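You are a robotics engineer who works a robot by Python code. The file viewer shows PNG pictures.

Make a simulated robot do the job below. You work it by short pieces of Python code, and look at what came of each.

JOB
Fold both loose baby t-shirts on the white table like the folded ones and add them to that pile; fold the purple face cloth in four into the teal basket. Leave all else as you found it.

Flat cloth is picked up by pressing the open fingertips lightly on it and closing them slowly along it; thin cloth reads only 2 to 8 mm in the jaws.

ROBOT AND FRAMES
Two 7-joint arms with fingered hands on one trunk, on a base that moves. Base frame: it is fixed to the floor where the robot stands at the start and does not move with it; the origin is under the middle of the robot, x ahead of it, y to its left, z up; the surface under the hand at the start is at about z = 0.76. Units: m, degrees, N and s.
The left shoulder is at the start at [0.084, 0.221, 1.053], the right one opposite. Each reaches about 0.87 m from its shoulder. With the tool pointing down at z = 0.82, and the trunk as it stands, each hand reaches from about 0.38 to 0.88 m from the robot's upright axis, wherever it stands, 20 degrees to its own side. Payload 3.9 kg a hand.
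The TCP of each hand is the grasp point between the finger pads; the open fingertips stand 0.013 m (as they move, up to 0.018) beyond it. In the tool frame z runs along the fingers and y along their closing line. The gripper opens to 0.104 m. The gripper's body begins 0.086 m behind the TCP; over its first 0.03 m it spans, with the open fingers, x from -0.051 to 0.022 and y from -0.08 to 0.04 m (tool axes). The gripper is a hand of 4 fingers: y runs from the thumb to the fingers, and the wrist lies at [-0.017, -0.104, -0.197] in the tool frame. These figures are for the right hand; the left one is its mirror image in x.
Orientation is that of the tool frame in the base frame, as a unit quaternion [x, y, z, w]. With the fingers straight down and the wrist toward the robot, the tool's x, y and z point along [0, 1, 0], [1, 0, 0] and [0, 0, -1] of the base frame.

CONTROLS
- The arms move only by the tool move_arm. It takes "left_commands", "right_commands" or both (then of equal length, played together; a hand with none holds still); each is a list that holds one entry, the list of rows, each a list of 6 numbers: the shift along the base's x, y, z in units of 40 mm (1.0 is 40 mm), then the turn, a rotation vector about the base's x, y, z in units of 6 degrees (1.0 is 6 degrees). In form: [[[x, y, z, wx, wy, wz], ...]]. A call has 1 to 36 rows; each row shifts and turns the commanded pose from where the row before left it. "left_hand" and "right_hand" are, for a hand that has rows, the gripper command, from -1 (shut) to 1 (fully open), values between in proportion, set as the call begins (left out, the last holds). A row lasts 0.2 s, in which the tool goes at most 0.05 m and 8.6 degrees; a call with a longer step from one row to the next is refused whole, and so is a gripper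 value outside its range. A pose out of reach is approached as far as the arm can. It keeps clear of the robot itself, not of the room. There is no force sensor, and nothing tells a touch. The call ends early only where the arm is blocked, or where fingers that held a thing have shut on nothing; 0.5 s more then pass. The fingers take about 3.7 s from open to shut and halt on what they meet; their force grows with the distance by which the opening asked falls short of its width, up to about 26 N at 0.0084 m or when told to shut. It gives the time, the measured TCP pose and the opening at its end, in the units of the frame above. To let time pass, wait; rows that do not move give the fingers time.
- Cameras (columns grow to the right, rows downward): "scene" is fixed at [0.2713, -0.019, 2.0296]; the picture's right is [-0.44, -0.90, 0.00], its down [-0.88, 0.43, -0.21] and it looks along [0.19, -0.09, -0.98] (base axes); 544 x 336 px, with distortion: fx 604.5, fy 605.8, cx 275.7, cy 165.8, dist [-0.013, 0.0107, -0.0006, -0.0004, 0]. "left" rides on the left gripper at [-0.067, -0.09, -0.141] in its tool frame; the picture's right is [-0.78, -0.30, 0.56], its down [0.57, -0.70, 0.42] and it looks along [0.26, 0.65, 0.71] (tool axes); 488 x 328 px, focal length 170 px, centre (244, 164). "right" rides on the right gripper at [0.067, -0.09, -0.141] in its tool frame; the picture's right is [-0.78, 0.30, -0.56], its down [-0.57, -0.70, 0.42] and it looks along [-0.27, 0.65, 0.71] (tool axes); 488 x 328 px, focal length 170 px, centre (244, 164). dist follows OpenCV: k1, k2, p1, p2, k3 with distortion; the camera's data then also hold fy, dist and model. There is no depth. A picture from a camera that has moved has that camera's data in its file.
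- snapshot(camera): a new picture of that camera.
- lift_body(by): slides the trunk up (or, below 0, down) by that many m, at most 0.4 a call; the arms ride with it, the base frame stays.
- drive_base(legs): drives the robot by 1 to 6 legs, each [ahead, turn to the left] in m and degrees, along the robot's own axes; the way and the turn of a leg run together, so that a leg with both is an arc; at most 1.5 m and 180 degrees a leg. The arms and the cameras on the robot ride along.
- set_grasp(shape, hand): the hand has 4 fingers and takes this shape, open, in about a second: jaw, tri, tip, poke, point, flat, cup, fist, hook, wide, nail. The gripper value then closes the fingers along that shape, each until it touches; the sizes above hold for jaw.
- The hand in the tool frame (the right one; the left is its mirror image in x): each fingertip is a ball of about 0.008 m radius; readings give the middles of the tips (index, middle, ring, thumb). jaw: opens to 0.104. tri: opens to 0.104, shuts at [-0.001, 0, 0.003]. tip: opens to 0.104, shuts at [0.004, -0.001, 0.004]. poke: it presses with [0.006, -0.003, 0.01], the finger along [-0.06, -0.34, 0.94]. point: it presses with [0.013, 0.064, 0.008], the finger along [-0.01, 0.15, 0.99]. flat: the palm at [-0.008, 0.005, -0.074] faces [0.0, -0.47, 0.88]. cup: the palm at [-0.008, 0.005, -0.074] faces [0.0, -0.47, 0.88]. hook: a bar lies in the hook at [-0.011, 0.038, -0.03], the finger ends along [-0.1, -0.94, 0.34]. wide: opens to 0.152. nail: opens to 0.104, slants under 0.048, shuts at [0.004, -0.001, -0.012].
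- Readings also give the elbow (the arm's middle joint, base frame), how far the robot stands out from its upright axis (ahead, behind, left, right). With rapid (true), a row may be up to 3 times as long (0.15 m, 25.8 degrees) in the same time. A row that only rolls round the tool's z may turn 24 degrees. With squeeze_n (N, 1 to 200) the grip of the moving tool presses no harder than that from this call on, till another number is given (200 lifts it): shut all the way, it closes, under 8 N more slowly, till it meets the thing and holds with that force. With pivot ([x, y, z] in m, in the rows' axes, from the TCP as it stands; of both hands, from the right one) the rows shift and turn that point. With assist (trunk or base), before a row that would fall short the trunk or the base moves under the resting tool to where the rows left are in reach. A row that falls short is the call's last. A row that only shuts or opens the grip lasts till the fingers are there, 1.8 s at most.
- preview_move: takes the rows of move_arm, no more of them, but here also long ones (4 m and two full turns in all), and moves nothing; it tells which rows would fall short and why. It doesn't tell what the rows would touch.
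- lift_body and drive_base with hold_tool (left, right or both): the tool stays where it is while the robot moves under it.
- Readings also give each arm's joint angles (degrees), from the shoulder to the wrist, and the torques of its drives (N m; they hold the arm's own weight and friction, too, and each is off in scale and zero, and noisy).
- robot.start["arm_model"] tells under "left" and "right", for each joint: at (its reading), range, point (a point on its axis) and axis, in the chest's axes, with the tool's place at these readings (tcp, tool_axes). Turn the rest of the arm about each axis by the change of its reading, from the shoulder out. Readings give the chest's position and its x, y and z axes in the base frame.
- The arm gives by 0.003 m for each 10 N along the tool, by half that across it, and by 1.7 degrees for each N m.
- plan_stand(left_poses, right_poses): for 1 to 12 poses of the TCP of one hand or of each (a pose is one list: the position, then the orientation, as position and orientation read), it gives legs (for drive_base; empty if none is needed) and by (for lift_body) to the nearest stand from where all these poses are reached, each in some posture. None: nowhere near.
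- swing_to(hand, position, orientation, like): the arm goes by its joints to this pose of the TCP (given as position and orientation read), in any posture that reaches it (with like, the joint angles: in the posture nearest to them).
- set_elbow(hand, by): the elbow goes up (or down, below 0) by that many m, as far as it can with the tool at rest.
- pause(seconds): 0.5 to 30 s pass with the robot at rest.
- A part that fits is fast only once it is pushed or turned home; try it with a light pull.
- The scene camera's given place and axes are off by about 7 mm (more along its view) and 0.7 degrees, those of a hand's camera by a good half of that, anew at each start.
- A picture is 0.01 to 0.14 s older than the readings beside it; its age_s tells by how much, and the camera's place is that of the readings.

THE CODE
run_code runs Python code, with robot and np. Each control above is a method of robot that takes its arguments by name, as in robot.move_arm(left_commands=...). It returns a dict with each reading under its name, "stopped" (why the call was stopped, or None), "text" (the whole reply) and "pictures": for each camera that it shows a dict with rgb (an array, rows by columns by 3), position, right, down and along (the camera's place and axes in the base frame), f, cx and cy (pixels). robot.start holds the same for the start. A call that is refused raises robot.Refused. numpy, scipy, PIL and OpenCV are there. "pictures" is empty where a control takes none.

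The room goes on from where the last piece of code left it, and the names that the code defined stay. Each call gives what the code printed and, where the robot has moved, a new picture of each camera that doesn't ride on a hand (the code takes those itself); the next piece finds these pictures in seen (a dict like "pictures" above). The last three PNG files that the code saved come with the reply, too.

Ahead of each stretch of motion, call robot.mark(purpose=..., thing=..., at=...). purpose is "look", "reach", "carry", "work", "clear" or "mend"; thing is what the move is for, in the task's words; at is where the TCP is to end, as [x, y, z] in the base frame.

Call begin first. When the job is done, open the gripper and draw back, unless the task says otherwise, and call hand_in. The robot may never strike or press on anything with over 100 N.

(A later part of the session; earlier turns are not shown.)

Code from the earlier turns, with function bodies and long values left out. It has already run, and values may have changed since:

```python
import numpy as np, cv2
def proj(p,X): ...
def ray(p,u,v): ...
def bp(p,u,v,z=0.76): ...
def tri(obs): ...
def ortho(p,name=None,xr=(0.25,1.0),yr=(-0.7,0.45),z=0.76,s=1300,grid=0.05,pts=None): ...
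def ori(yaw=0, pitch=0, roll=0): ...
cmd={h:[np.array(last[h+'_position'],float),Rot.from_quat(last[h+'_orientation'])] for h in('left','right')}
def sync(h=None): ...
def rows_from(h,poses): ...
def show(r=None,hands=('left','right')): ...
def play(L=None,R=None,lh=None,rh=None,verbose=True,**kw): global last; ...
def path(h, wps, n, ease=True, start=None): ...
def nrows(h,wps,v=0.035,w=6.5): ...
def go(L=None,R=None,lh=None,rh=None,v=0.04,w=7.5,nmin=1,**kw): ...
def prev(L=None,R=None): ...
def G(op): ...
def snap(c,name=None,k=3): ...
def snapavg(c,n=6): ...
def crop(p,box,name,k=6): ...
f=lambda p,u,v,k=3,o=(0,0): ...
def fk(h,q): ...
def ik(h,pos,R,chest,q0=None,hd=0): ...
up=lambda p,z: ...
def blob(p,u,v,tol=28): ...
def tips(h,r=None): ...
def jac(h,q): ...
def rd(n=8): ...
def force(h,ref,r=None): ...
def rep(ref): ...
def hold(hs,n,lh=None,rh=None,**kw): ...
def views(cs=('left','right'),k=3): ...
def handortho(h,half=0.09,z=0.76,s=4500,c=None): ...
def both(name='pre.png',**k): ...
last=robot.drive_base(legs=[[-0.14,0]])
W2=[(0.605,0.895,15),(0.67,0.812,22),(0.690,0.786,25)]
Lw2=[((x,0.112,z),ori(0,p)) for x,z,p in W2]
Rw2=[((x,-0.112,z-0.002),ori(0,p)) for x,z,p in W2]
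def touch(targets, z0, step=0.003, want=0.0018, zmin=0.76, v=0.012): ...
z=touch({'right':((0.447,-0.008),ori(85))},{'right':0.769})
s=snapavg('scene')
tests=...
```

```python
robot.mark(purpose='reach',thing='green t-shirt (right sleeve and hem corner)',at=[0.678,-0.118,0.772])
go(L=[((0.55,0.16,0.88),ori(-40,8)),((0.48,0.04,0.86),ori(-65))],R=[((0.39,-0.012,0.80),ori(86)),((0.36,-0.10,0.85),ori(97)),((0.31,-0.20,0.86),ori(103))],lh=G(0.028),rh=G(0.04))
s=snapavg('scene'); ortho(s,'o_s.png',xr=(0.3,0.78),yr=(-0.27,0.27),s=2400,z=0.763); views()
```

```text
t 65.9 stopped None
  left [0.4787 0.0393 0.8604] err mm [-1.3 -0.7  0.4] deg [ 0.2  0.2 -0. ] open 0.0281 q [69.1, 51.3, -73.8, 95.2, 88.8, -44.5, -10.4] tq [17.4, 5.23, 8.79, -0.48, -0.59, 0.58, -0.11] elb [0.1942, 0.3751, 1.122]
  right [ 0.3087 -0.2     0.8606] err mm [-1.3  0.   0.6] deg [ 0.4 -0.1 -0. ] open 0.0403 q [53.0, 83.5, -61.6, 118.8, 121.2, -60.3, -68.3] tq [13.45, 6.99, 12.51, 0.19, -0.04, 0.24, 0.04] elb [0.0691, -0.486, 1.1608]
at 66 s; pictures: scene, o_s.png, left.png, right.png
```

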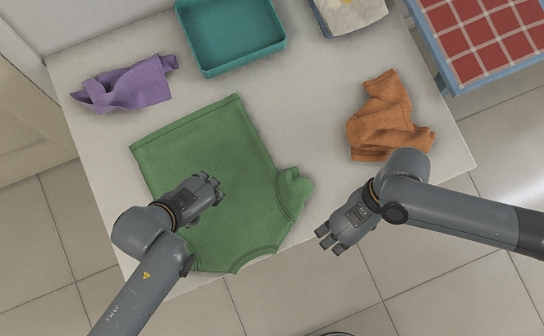

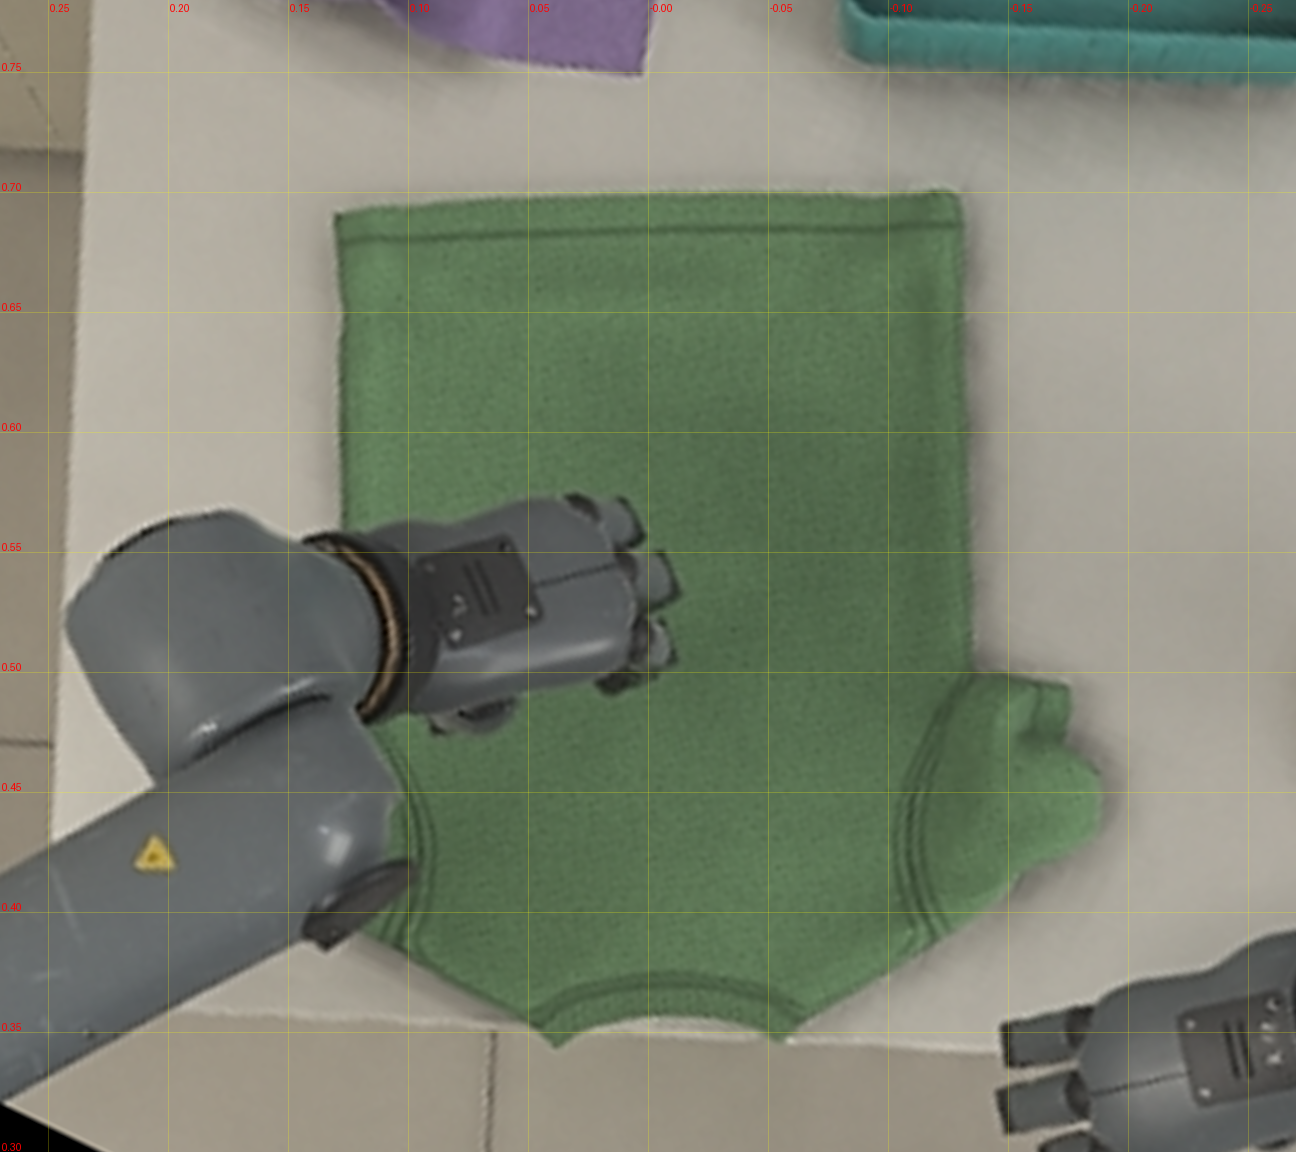

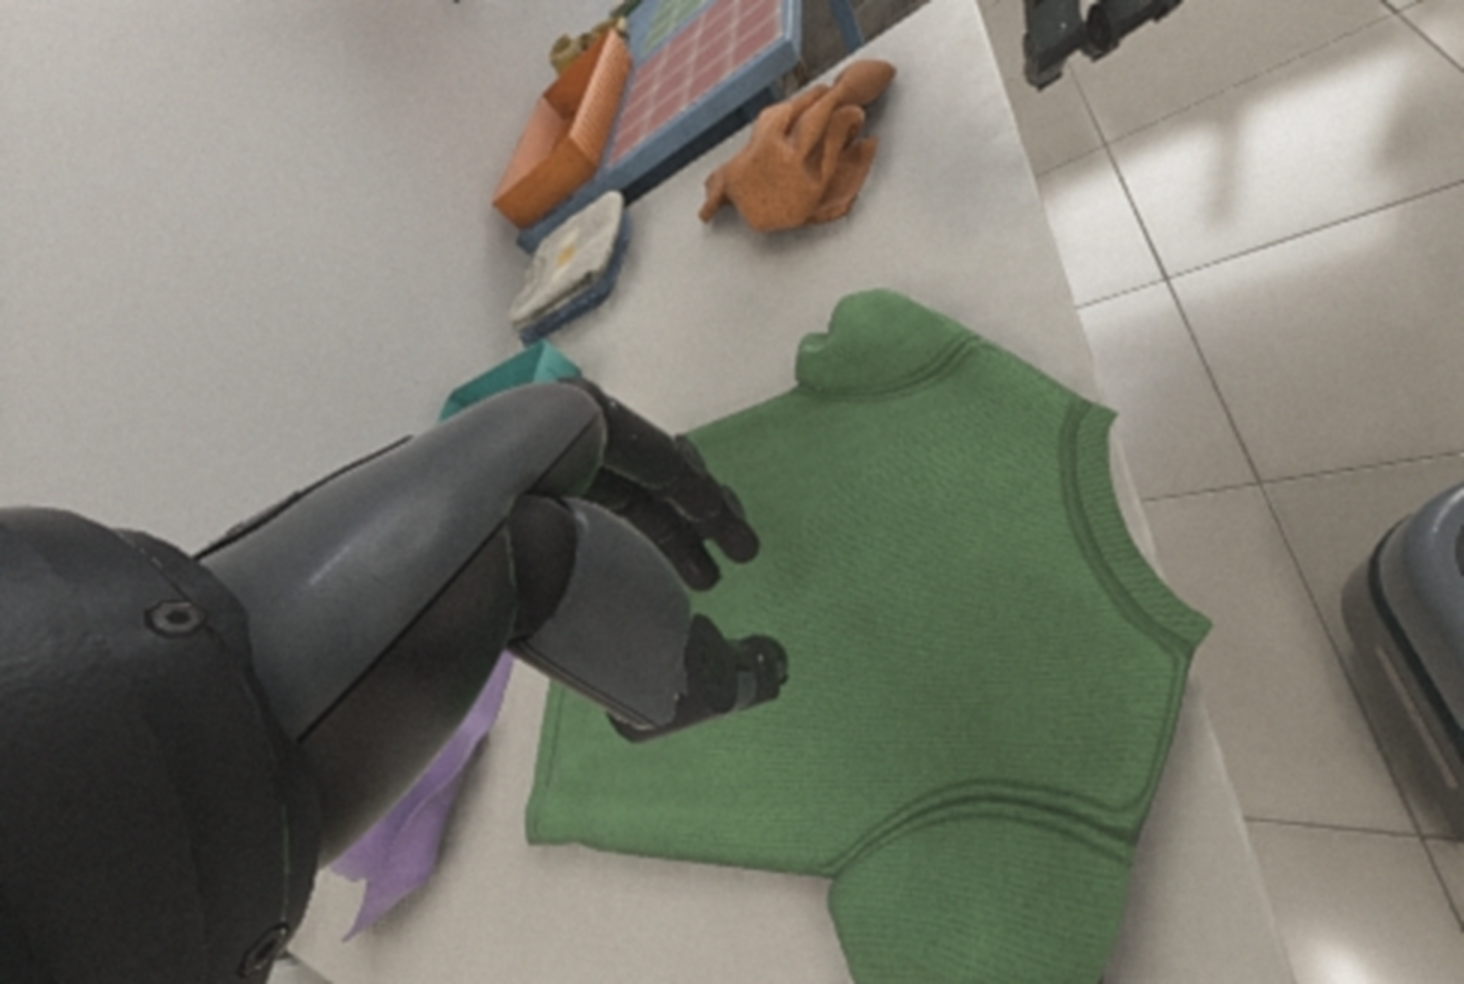

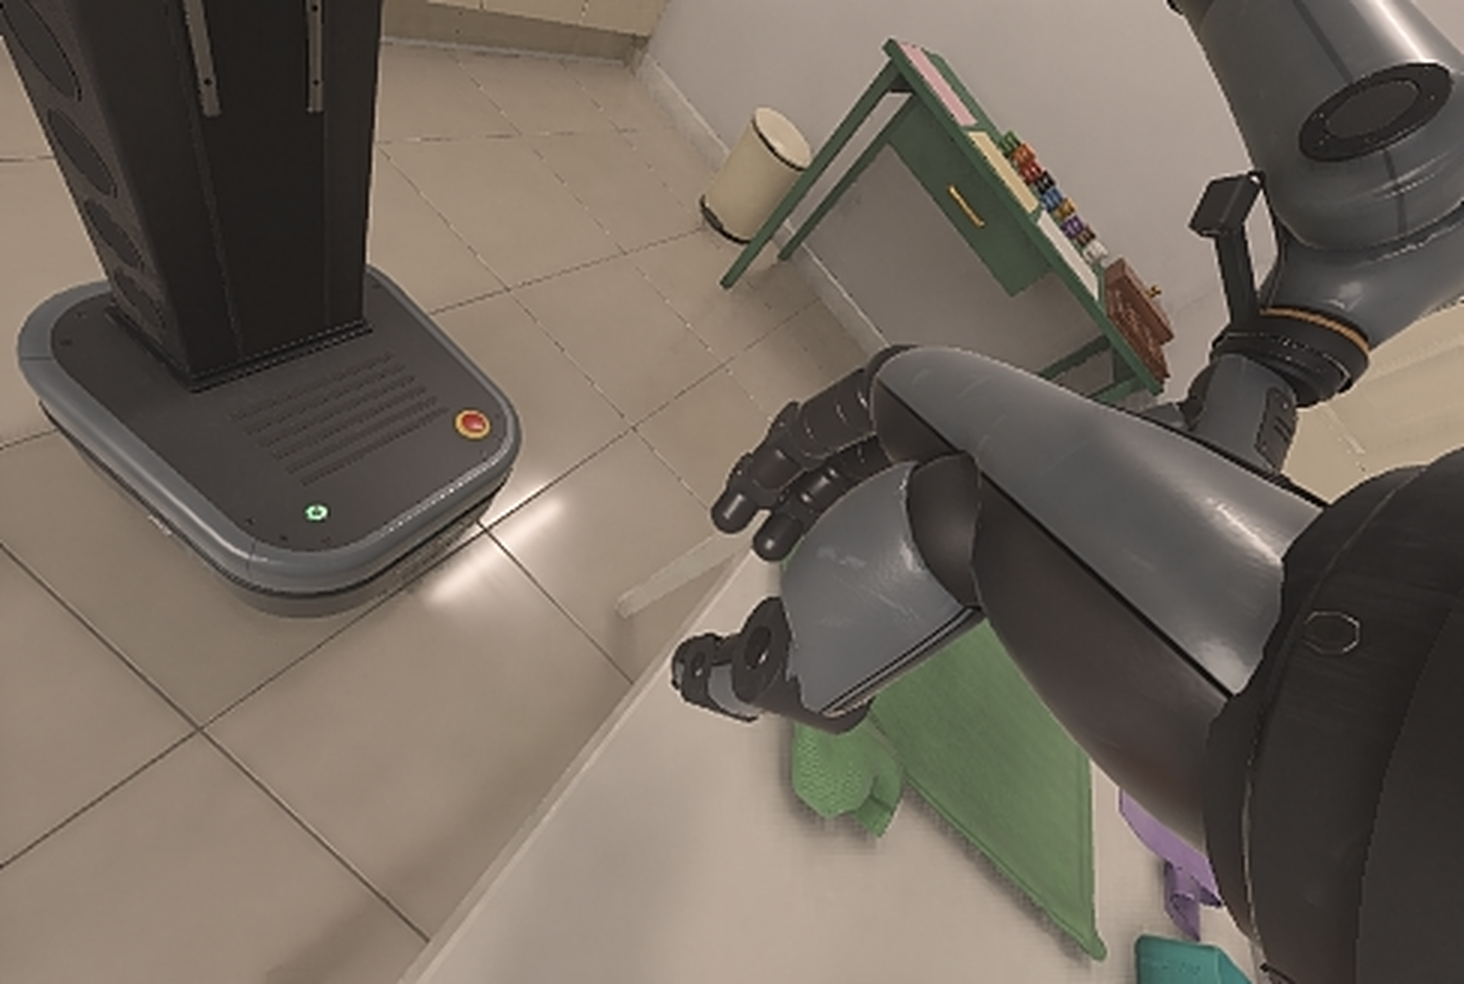

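```python
last=robot.drive_base(legs=[[0.19,-5]]); sync(); print(last['robot x, y, heading'],last['chest position'],last['stopped'])
gL=np.array([0.676,-0.116,0]); gR=np.array([0.440,-0.171,0])
go(L=[(up(gL,0.82)+[0,0.01,0],ori(-80)),(up(gL,0.795),ori(-82))],R=[(up(gR,0.83)+[0.005,-0.01,0],ori(95)),(up(gR,0.805),ori(95))],lh=G(0.028),rh=G(0.036))
both()
```

```text
[0.0484, -0.0072, -5.2] [0.0512, -0.0086, 1.1474] None
t 69.2 stopped None
  left [ 0.6744 -0.115   0.7953] err mm [-1.6  1.   0.3] deg [0.1 0.1 0. ] open 0.0281 q [68.6, 28.2, -72.7, 70.3, 94.0, -47.1, -30.7] tq [17.98, 4.8, 7.45, 0.61, -0.51, 0.63, -0.02] elb [0.434, 0.2329, 1.075]
  right [ 0.4386 -0.1706  0.8058] err mm [-1.4  0.4  0.8] deg [ 0.1 -0.2  0. ] open 0.0373 q [49.3, 77.2, -68.6, 128.5, 102.2, -47.4, -51.1] tq [11.9, 6.59, 11.81, 2.45, -0.23, 0.65, -0.01] elb [0.2268, -0.5031, 1.127]
at 69 s; pictures: scene, pre.png
```

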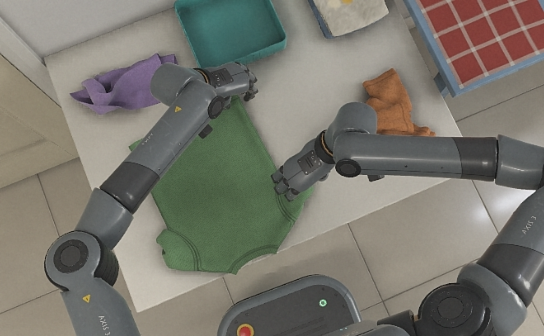

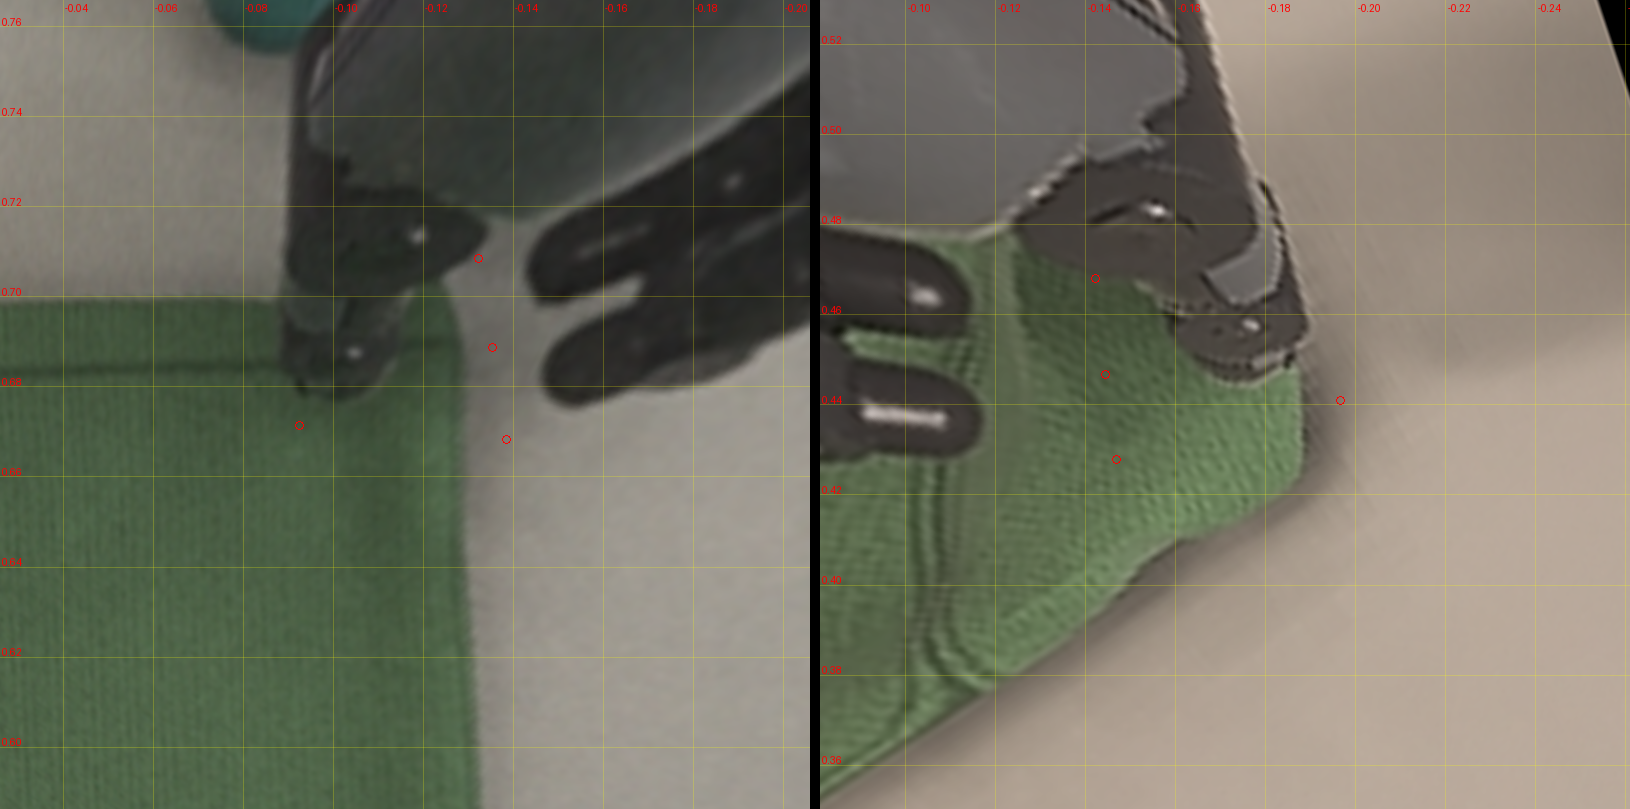

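```python
gL=np.array([0.675,-0.114,0]); gR=np.array([0.440,-0.174,0])
z=touch({'left':(gL,ori(-84)),'right':(gR,ori(95))},{'left':0.7695,'right':0.768})
hold('lr',1,-1,-1)
robot.mark(purpose='work',thing='green t-shirt (fold the right side in)',at=[0.675,-0.115,0.785])
go(L=[((0.675,-0.135,0.782),ori(-82))],R=[((0.440,-0.195,0.788),ori(95))],v=0.012)
views()
```

```text
touch {'left': (0.7695, np.float64(3.2)), 'right': (0.768, np.float64(3.2))}
t 72.7 stopped None
  left [ 0.6738 -0.1132  0.7732] err mm [-1.2  0.8  3.7] deg [ 0.  -0.2  0.2] open 0.0 q [67.6, 26.1, -73.3, 66.5, 95.9, -46.3, -36.1] tq [15.48, 3.31, 5.46, 0.54, -0.29, 0.37, -0.18] elb [0.4323, 0.2239, 1.066]
  right [ 0.4395 -0.1726  0.772 ] err mm [-0.5  1.4  4. ] deg [ 0.  -0.5  0.2] open 0.0 q [48.3, 74.4, -72.3, 125.1, 99.6, -44.8, -53.3] tq [9.73, 7.07, 8.01, 1.11, -0.81, -0.07, 0.0] elb [0.233, -0.4991, 1.1129]
t 73.6 stopped None
  left [ 0.6748 -0.1348  0.7821] err mm [-0.2  0.2  0.1] deg [ 0.1 -0.1  0. ] open 0.0 q [69.2, 24.0, -73.9, 65.8, 93.9, -45.7, -31.2] tq [18.55, 4.96, 7.13, 1.01, -0.57, 0.64, -0.07] elb [0.4349, 0.211, 1.07]
  right [ 0.4395 -0.1953  0.7886] err mm [-0.5 -0.3  0.6] deg [-0.1 -0.2  0. ] open 0.0 q [48.1, 78.8, -69.7, 126.1, 104.8, -46.8, -56.9] tq [12.5, 6.31, 11.45, 2.15, -0.19, 0.33, 0.04] elb [0.219, -0.5059, 1.129]
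at 74 s; pictures: scene, left.png, right.png
```

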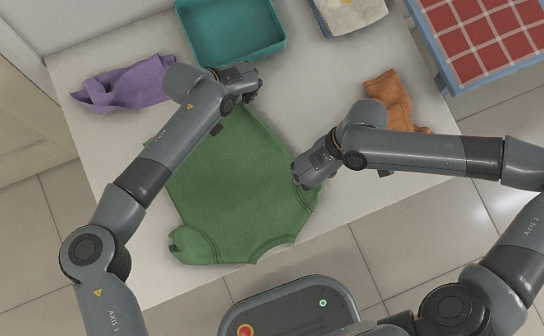

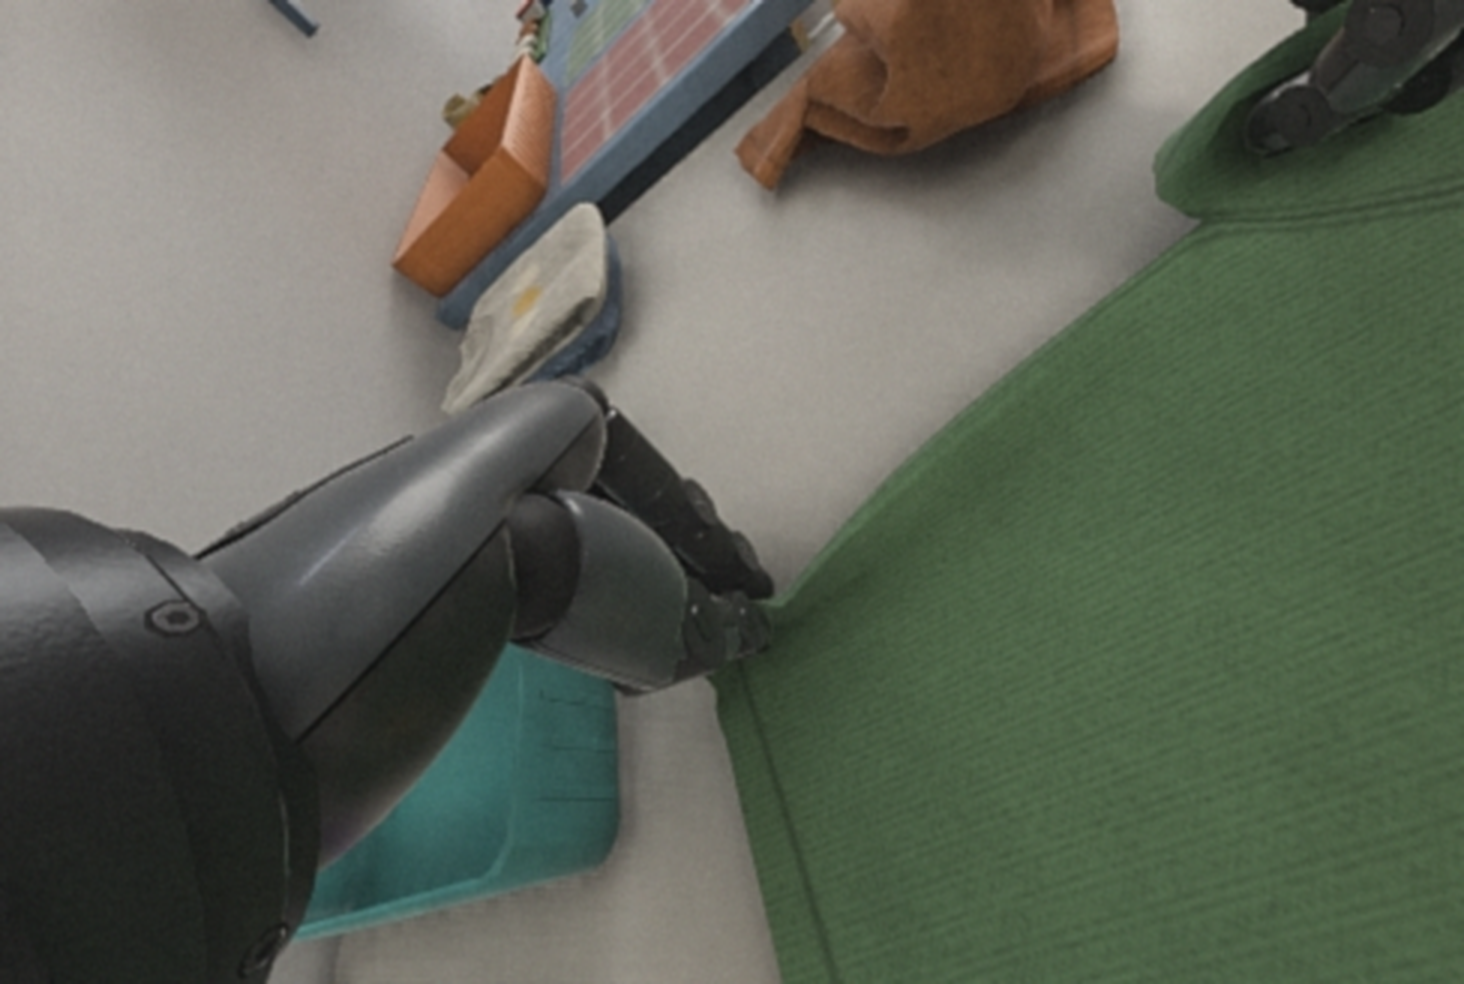

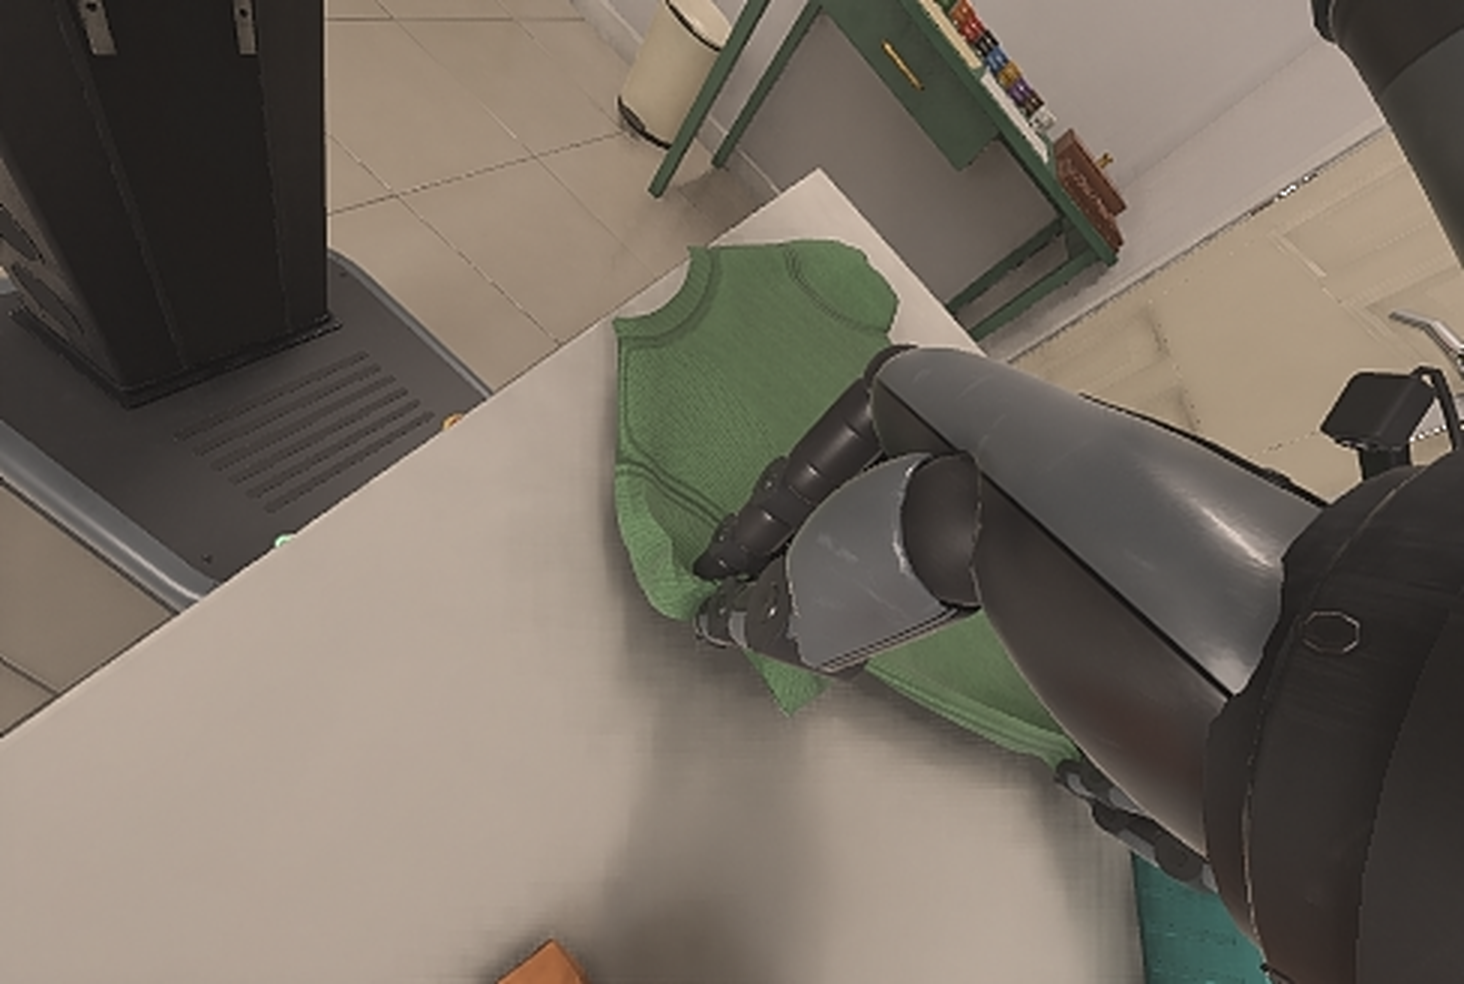

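```python
go(L=[((0.675,-0.188,0.782),ori(-80))],R=[((0.440,-0.247,0.788),ori(95))],v=0.012)
s=snapavg('scene'); ortho(s,'o_s.png',xr=(0.3,0.78),yr=(-0.32,0.22),s=2400,z=0.763); views()
```

```text
t 75.4 stopped None
  left [ 0.6739 -0.1872  0.7821] err mm [-1.1  0.8  0.1] deg [-0.   0.1  0.1] open 0.0 q [71.6, 14.1, -73.7, 55.8, 91.9, -45.1, -28.3] tq [18.55, 2.96, 6.27, 0.27, -0.58, 0.66, -0.07] elb [0.4308, 0.16, 1.069]
  right [ 0.4393 -0.2472  0.7889] err mm [-0.7 -0.2  0.9] deg [-0.1 -0.2  0. ] open 0.0 q [45.1, 84.2, -66.4, 123.0, 113.1, -49.6, -67.9] tq [11.87, 7.16, 11.39, 1.49, -0.25, 0.21, 0.05] elb [0.1959, -0.5149, 1.1439]
at 75 s; pictures: scene, o_s.png, left.png, right.png
```

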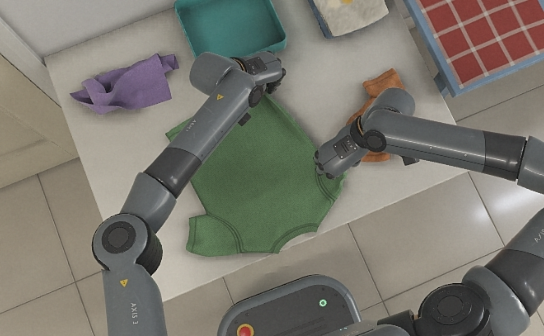

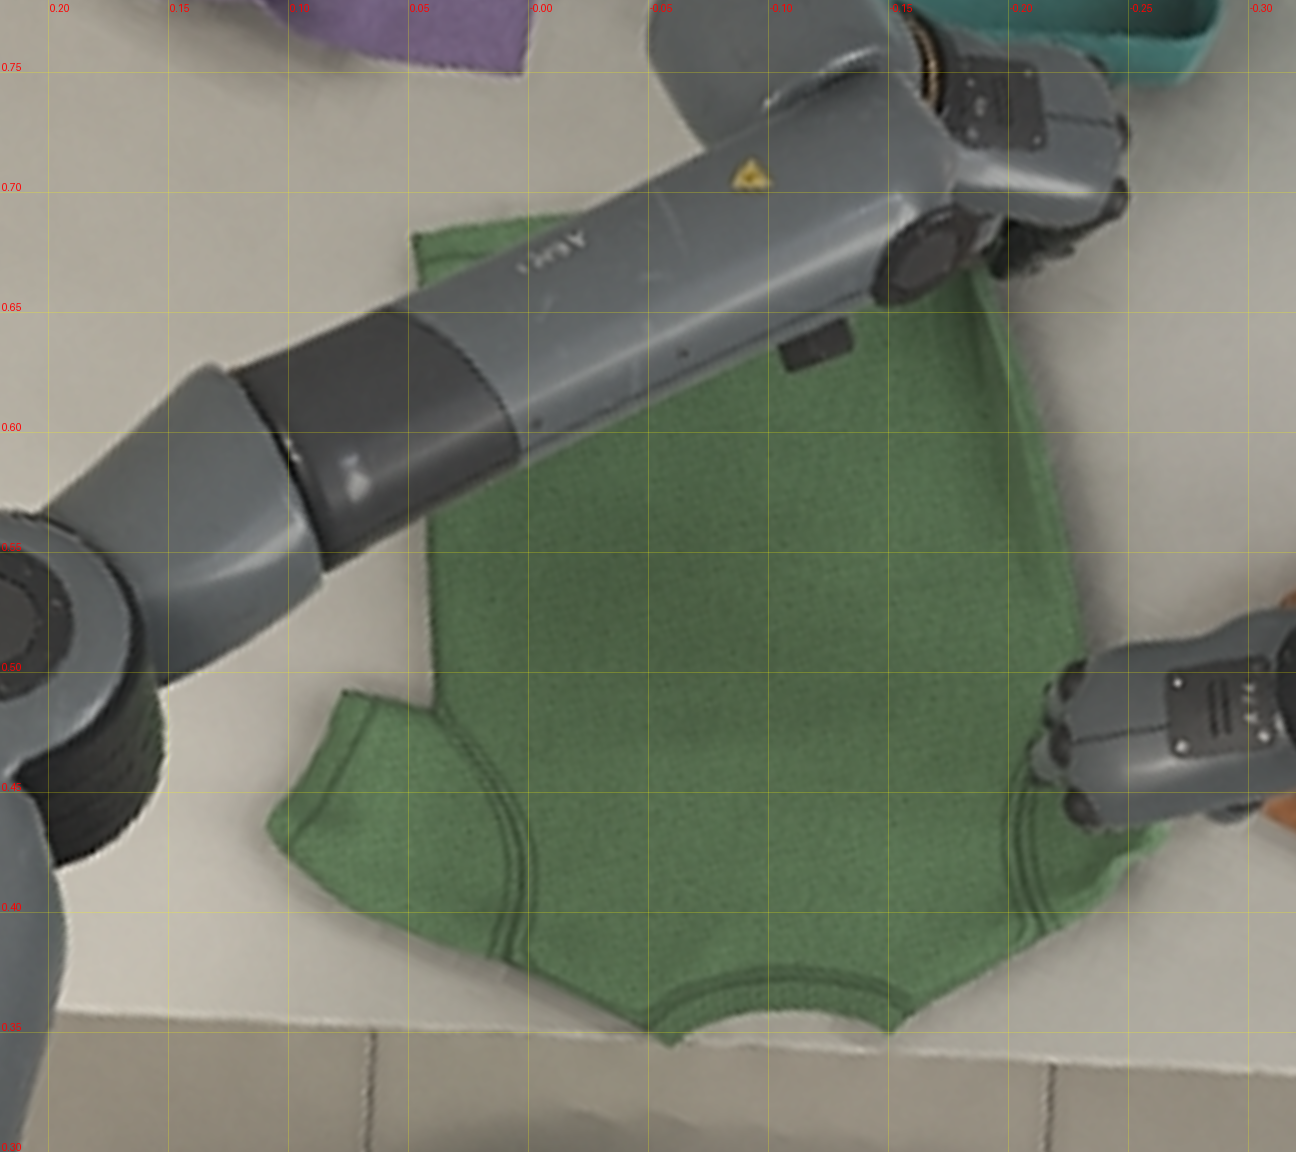

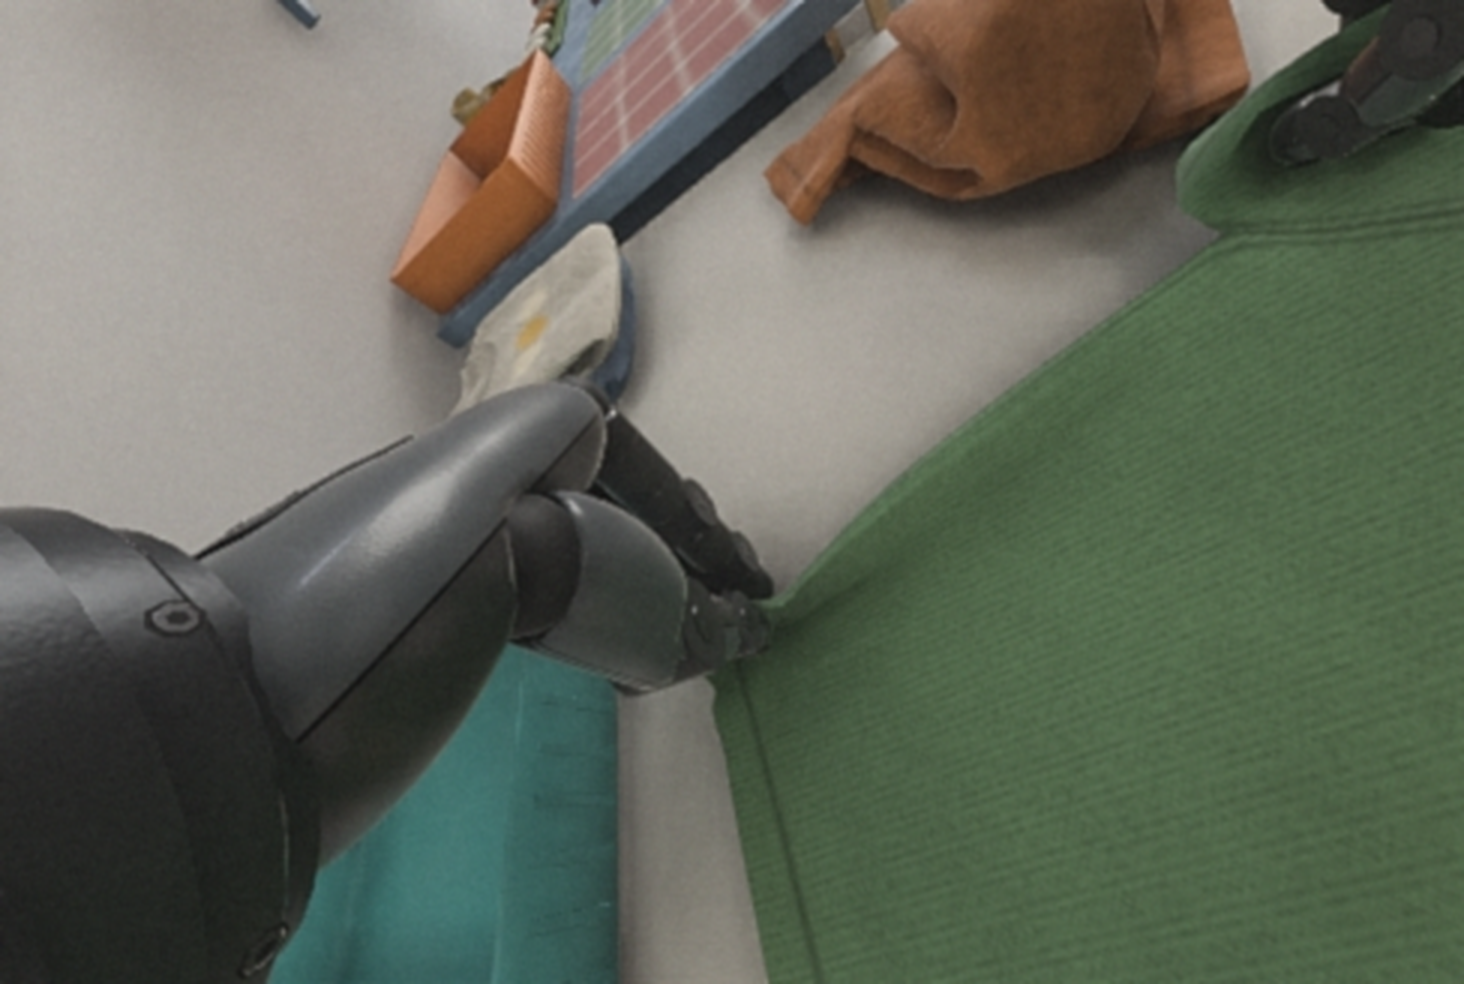

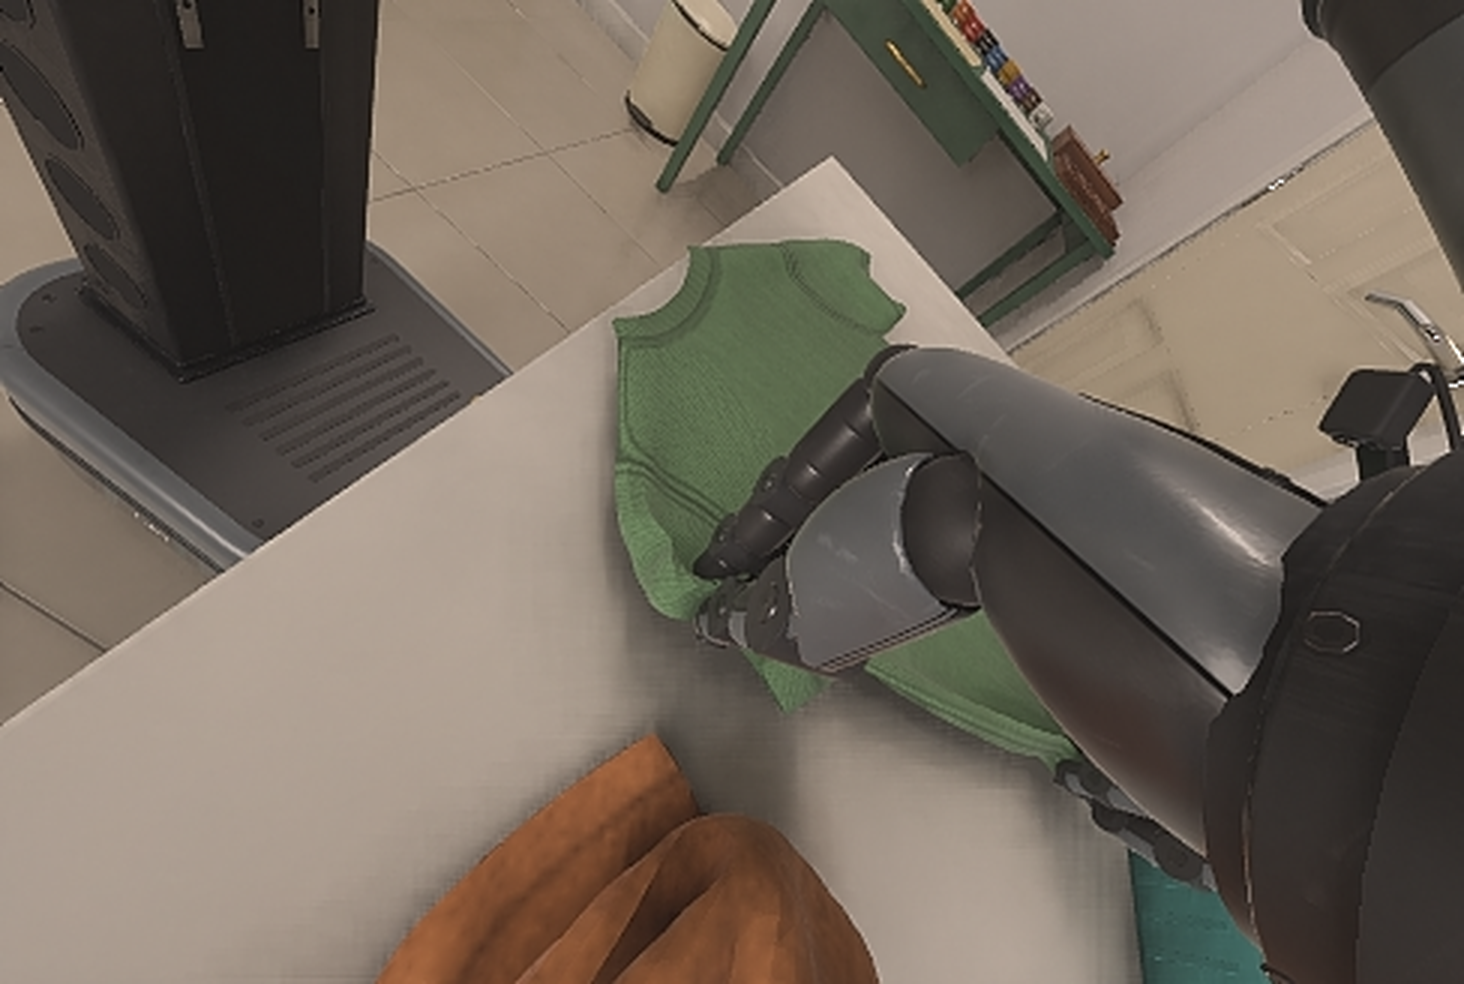

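```python
Lw=[((0.674,-0.172,0.797),ori(-82,10)),((0.673,-0.148,0.801),ori(-84,24)),((0.672,-0.120,0.787),ori(-86,38))]
Rw=[((0.439,-0.222,0.822),ori(94,-5)),((0.436,-0.160,0.834),ori(92,-14)),((0.432,-0.095,0.794),ori(90,-24))]
n=14; a,b=path('left',Lw,n),path('right',Rw,n); r=prev(a,b)
if 'every row is in reach' in r['text']:
    play(a,b); s=snapavg('scene'); ortho(s,'o_s.png',xr=(0.3,0.78),yr=(-0.32,0.22),s=2400,z=0.765); views()
```

```text
every row is in reach
left fingertips at the last pose, as now bent (base frame): [[0.664, -0.125, 0.786], [0.682, -0.124, 0.787], [0.7, -0.118, 0.788], [0.672, -0.114, 0.78]]
right fingertips at the last pose, as now bent (base frame): [[0.424, -0.094, 0.79], [0.442, -0.093, 0.788], [0.46, -0.094, 0.793], [0.433, -0.107, 0.795]]
t 78.6 stopped None
  left [ 0.6712 -0.1192  0.7875] err mm [-0.8  0.8  0.5] deg [0.  0.2 0.3] open 0.0 q [45.3, 23.9, -41.0, 61.9, 119.9, -49.5, -81.5] tq [17.62, 2.75, 5.43, 3.96, 0.59, 0.1, -0.03] elb [0.3799, 0.2541, 0.9781]
  right [ 0.4311 -0.0942  0.7938] err mm [-0.9  0.8 -0.2] deg [-0.1 -0.2 -0.1] open 0.0 q [60.4, 53.6, -80.9, 128.6, 67.5, -67.4, -6.7] tq [13.01, 3.87, 11.32, 3.6, -1.14, 0.41, 0.02] elb [0.321, -0.431, 1.0869]
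at 79 s; pictures: scene, o_s.png, left.png, right.png
```

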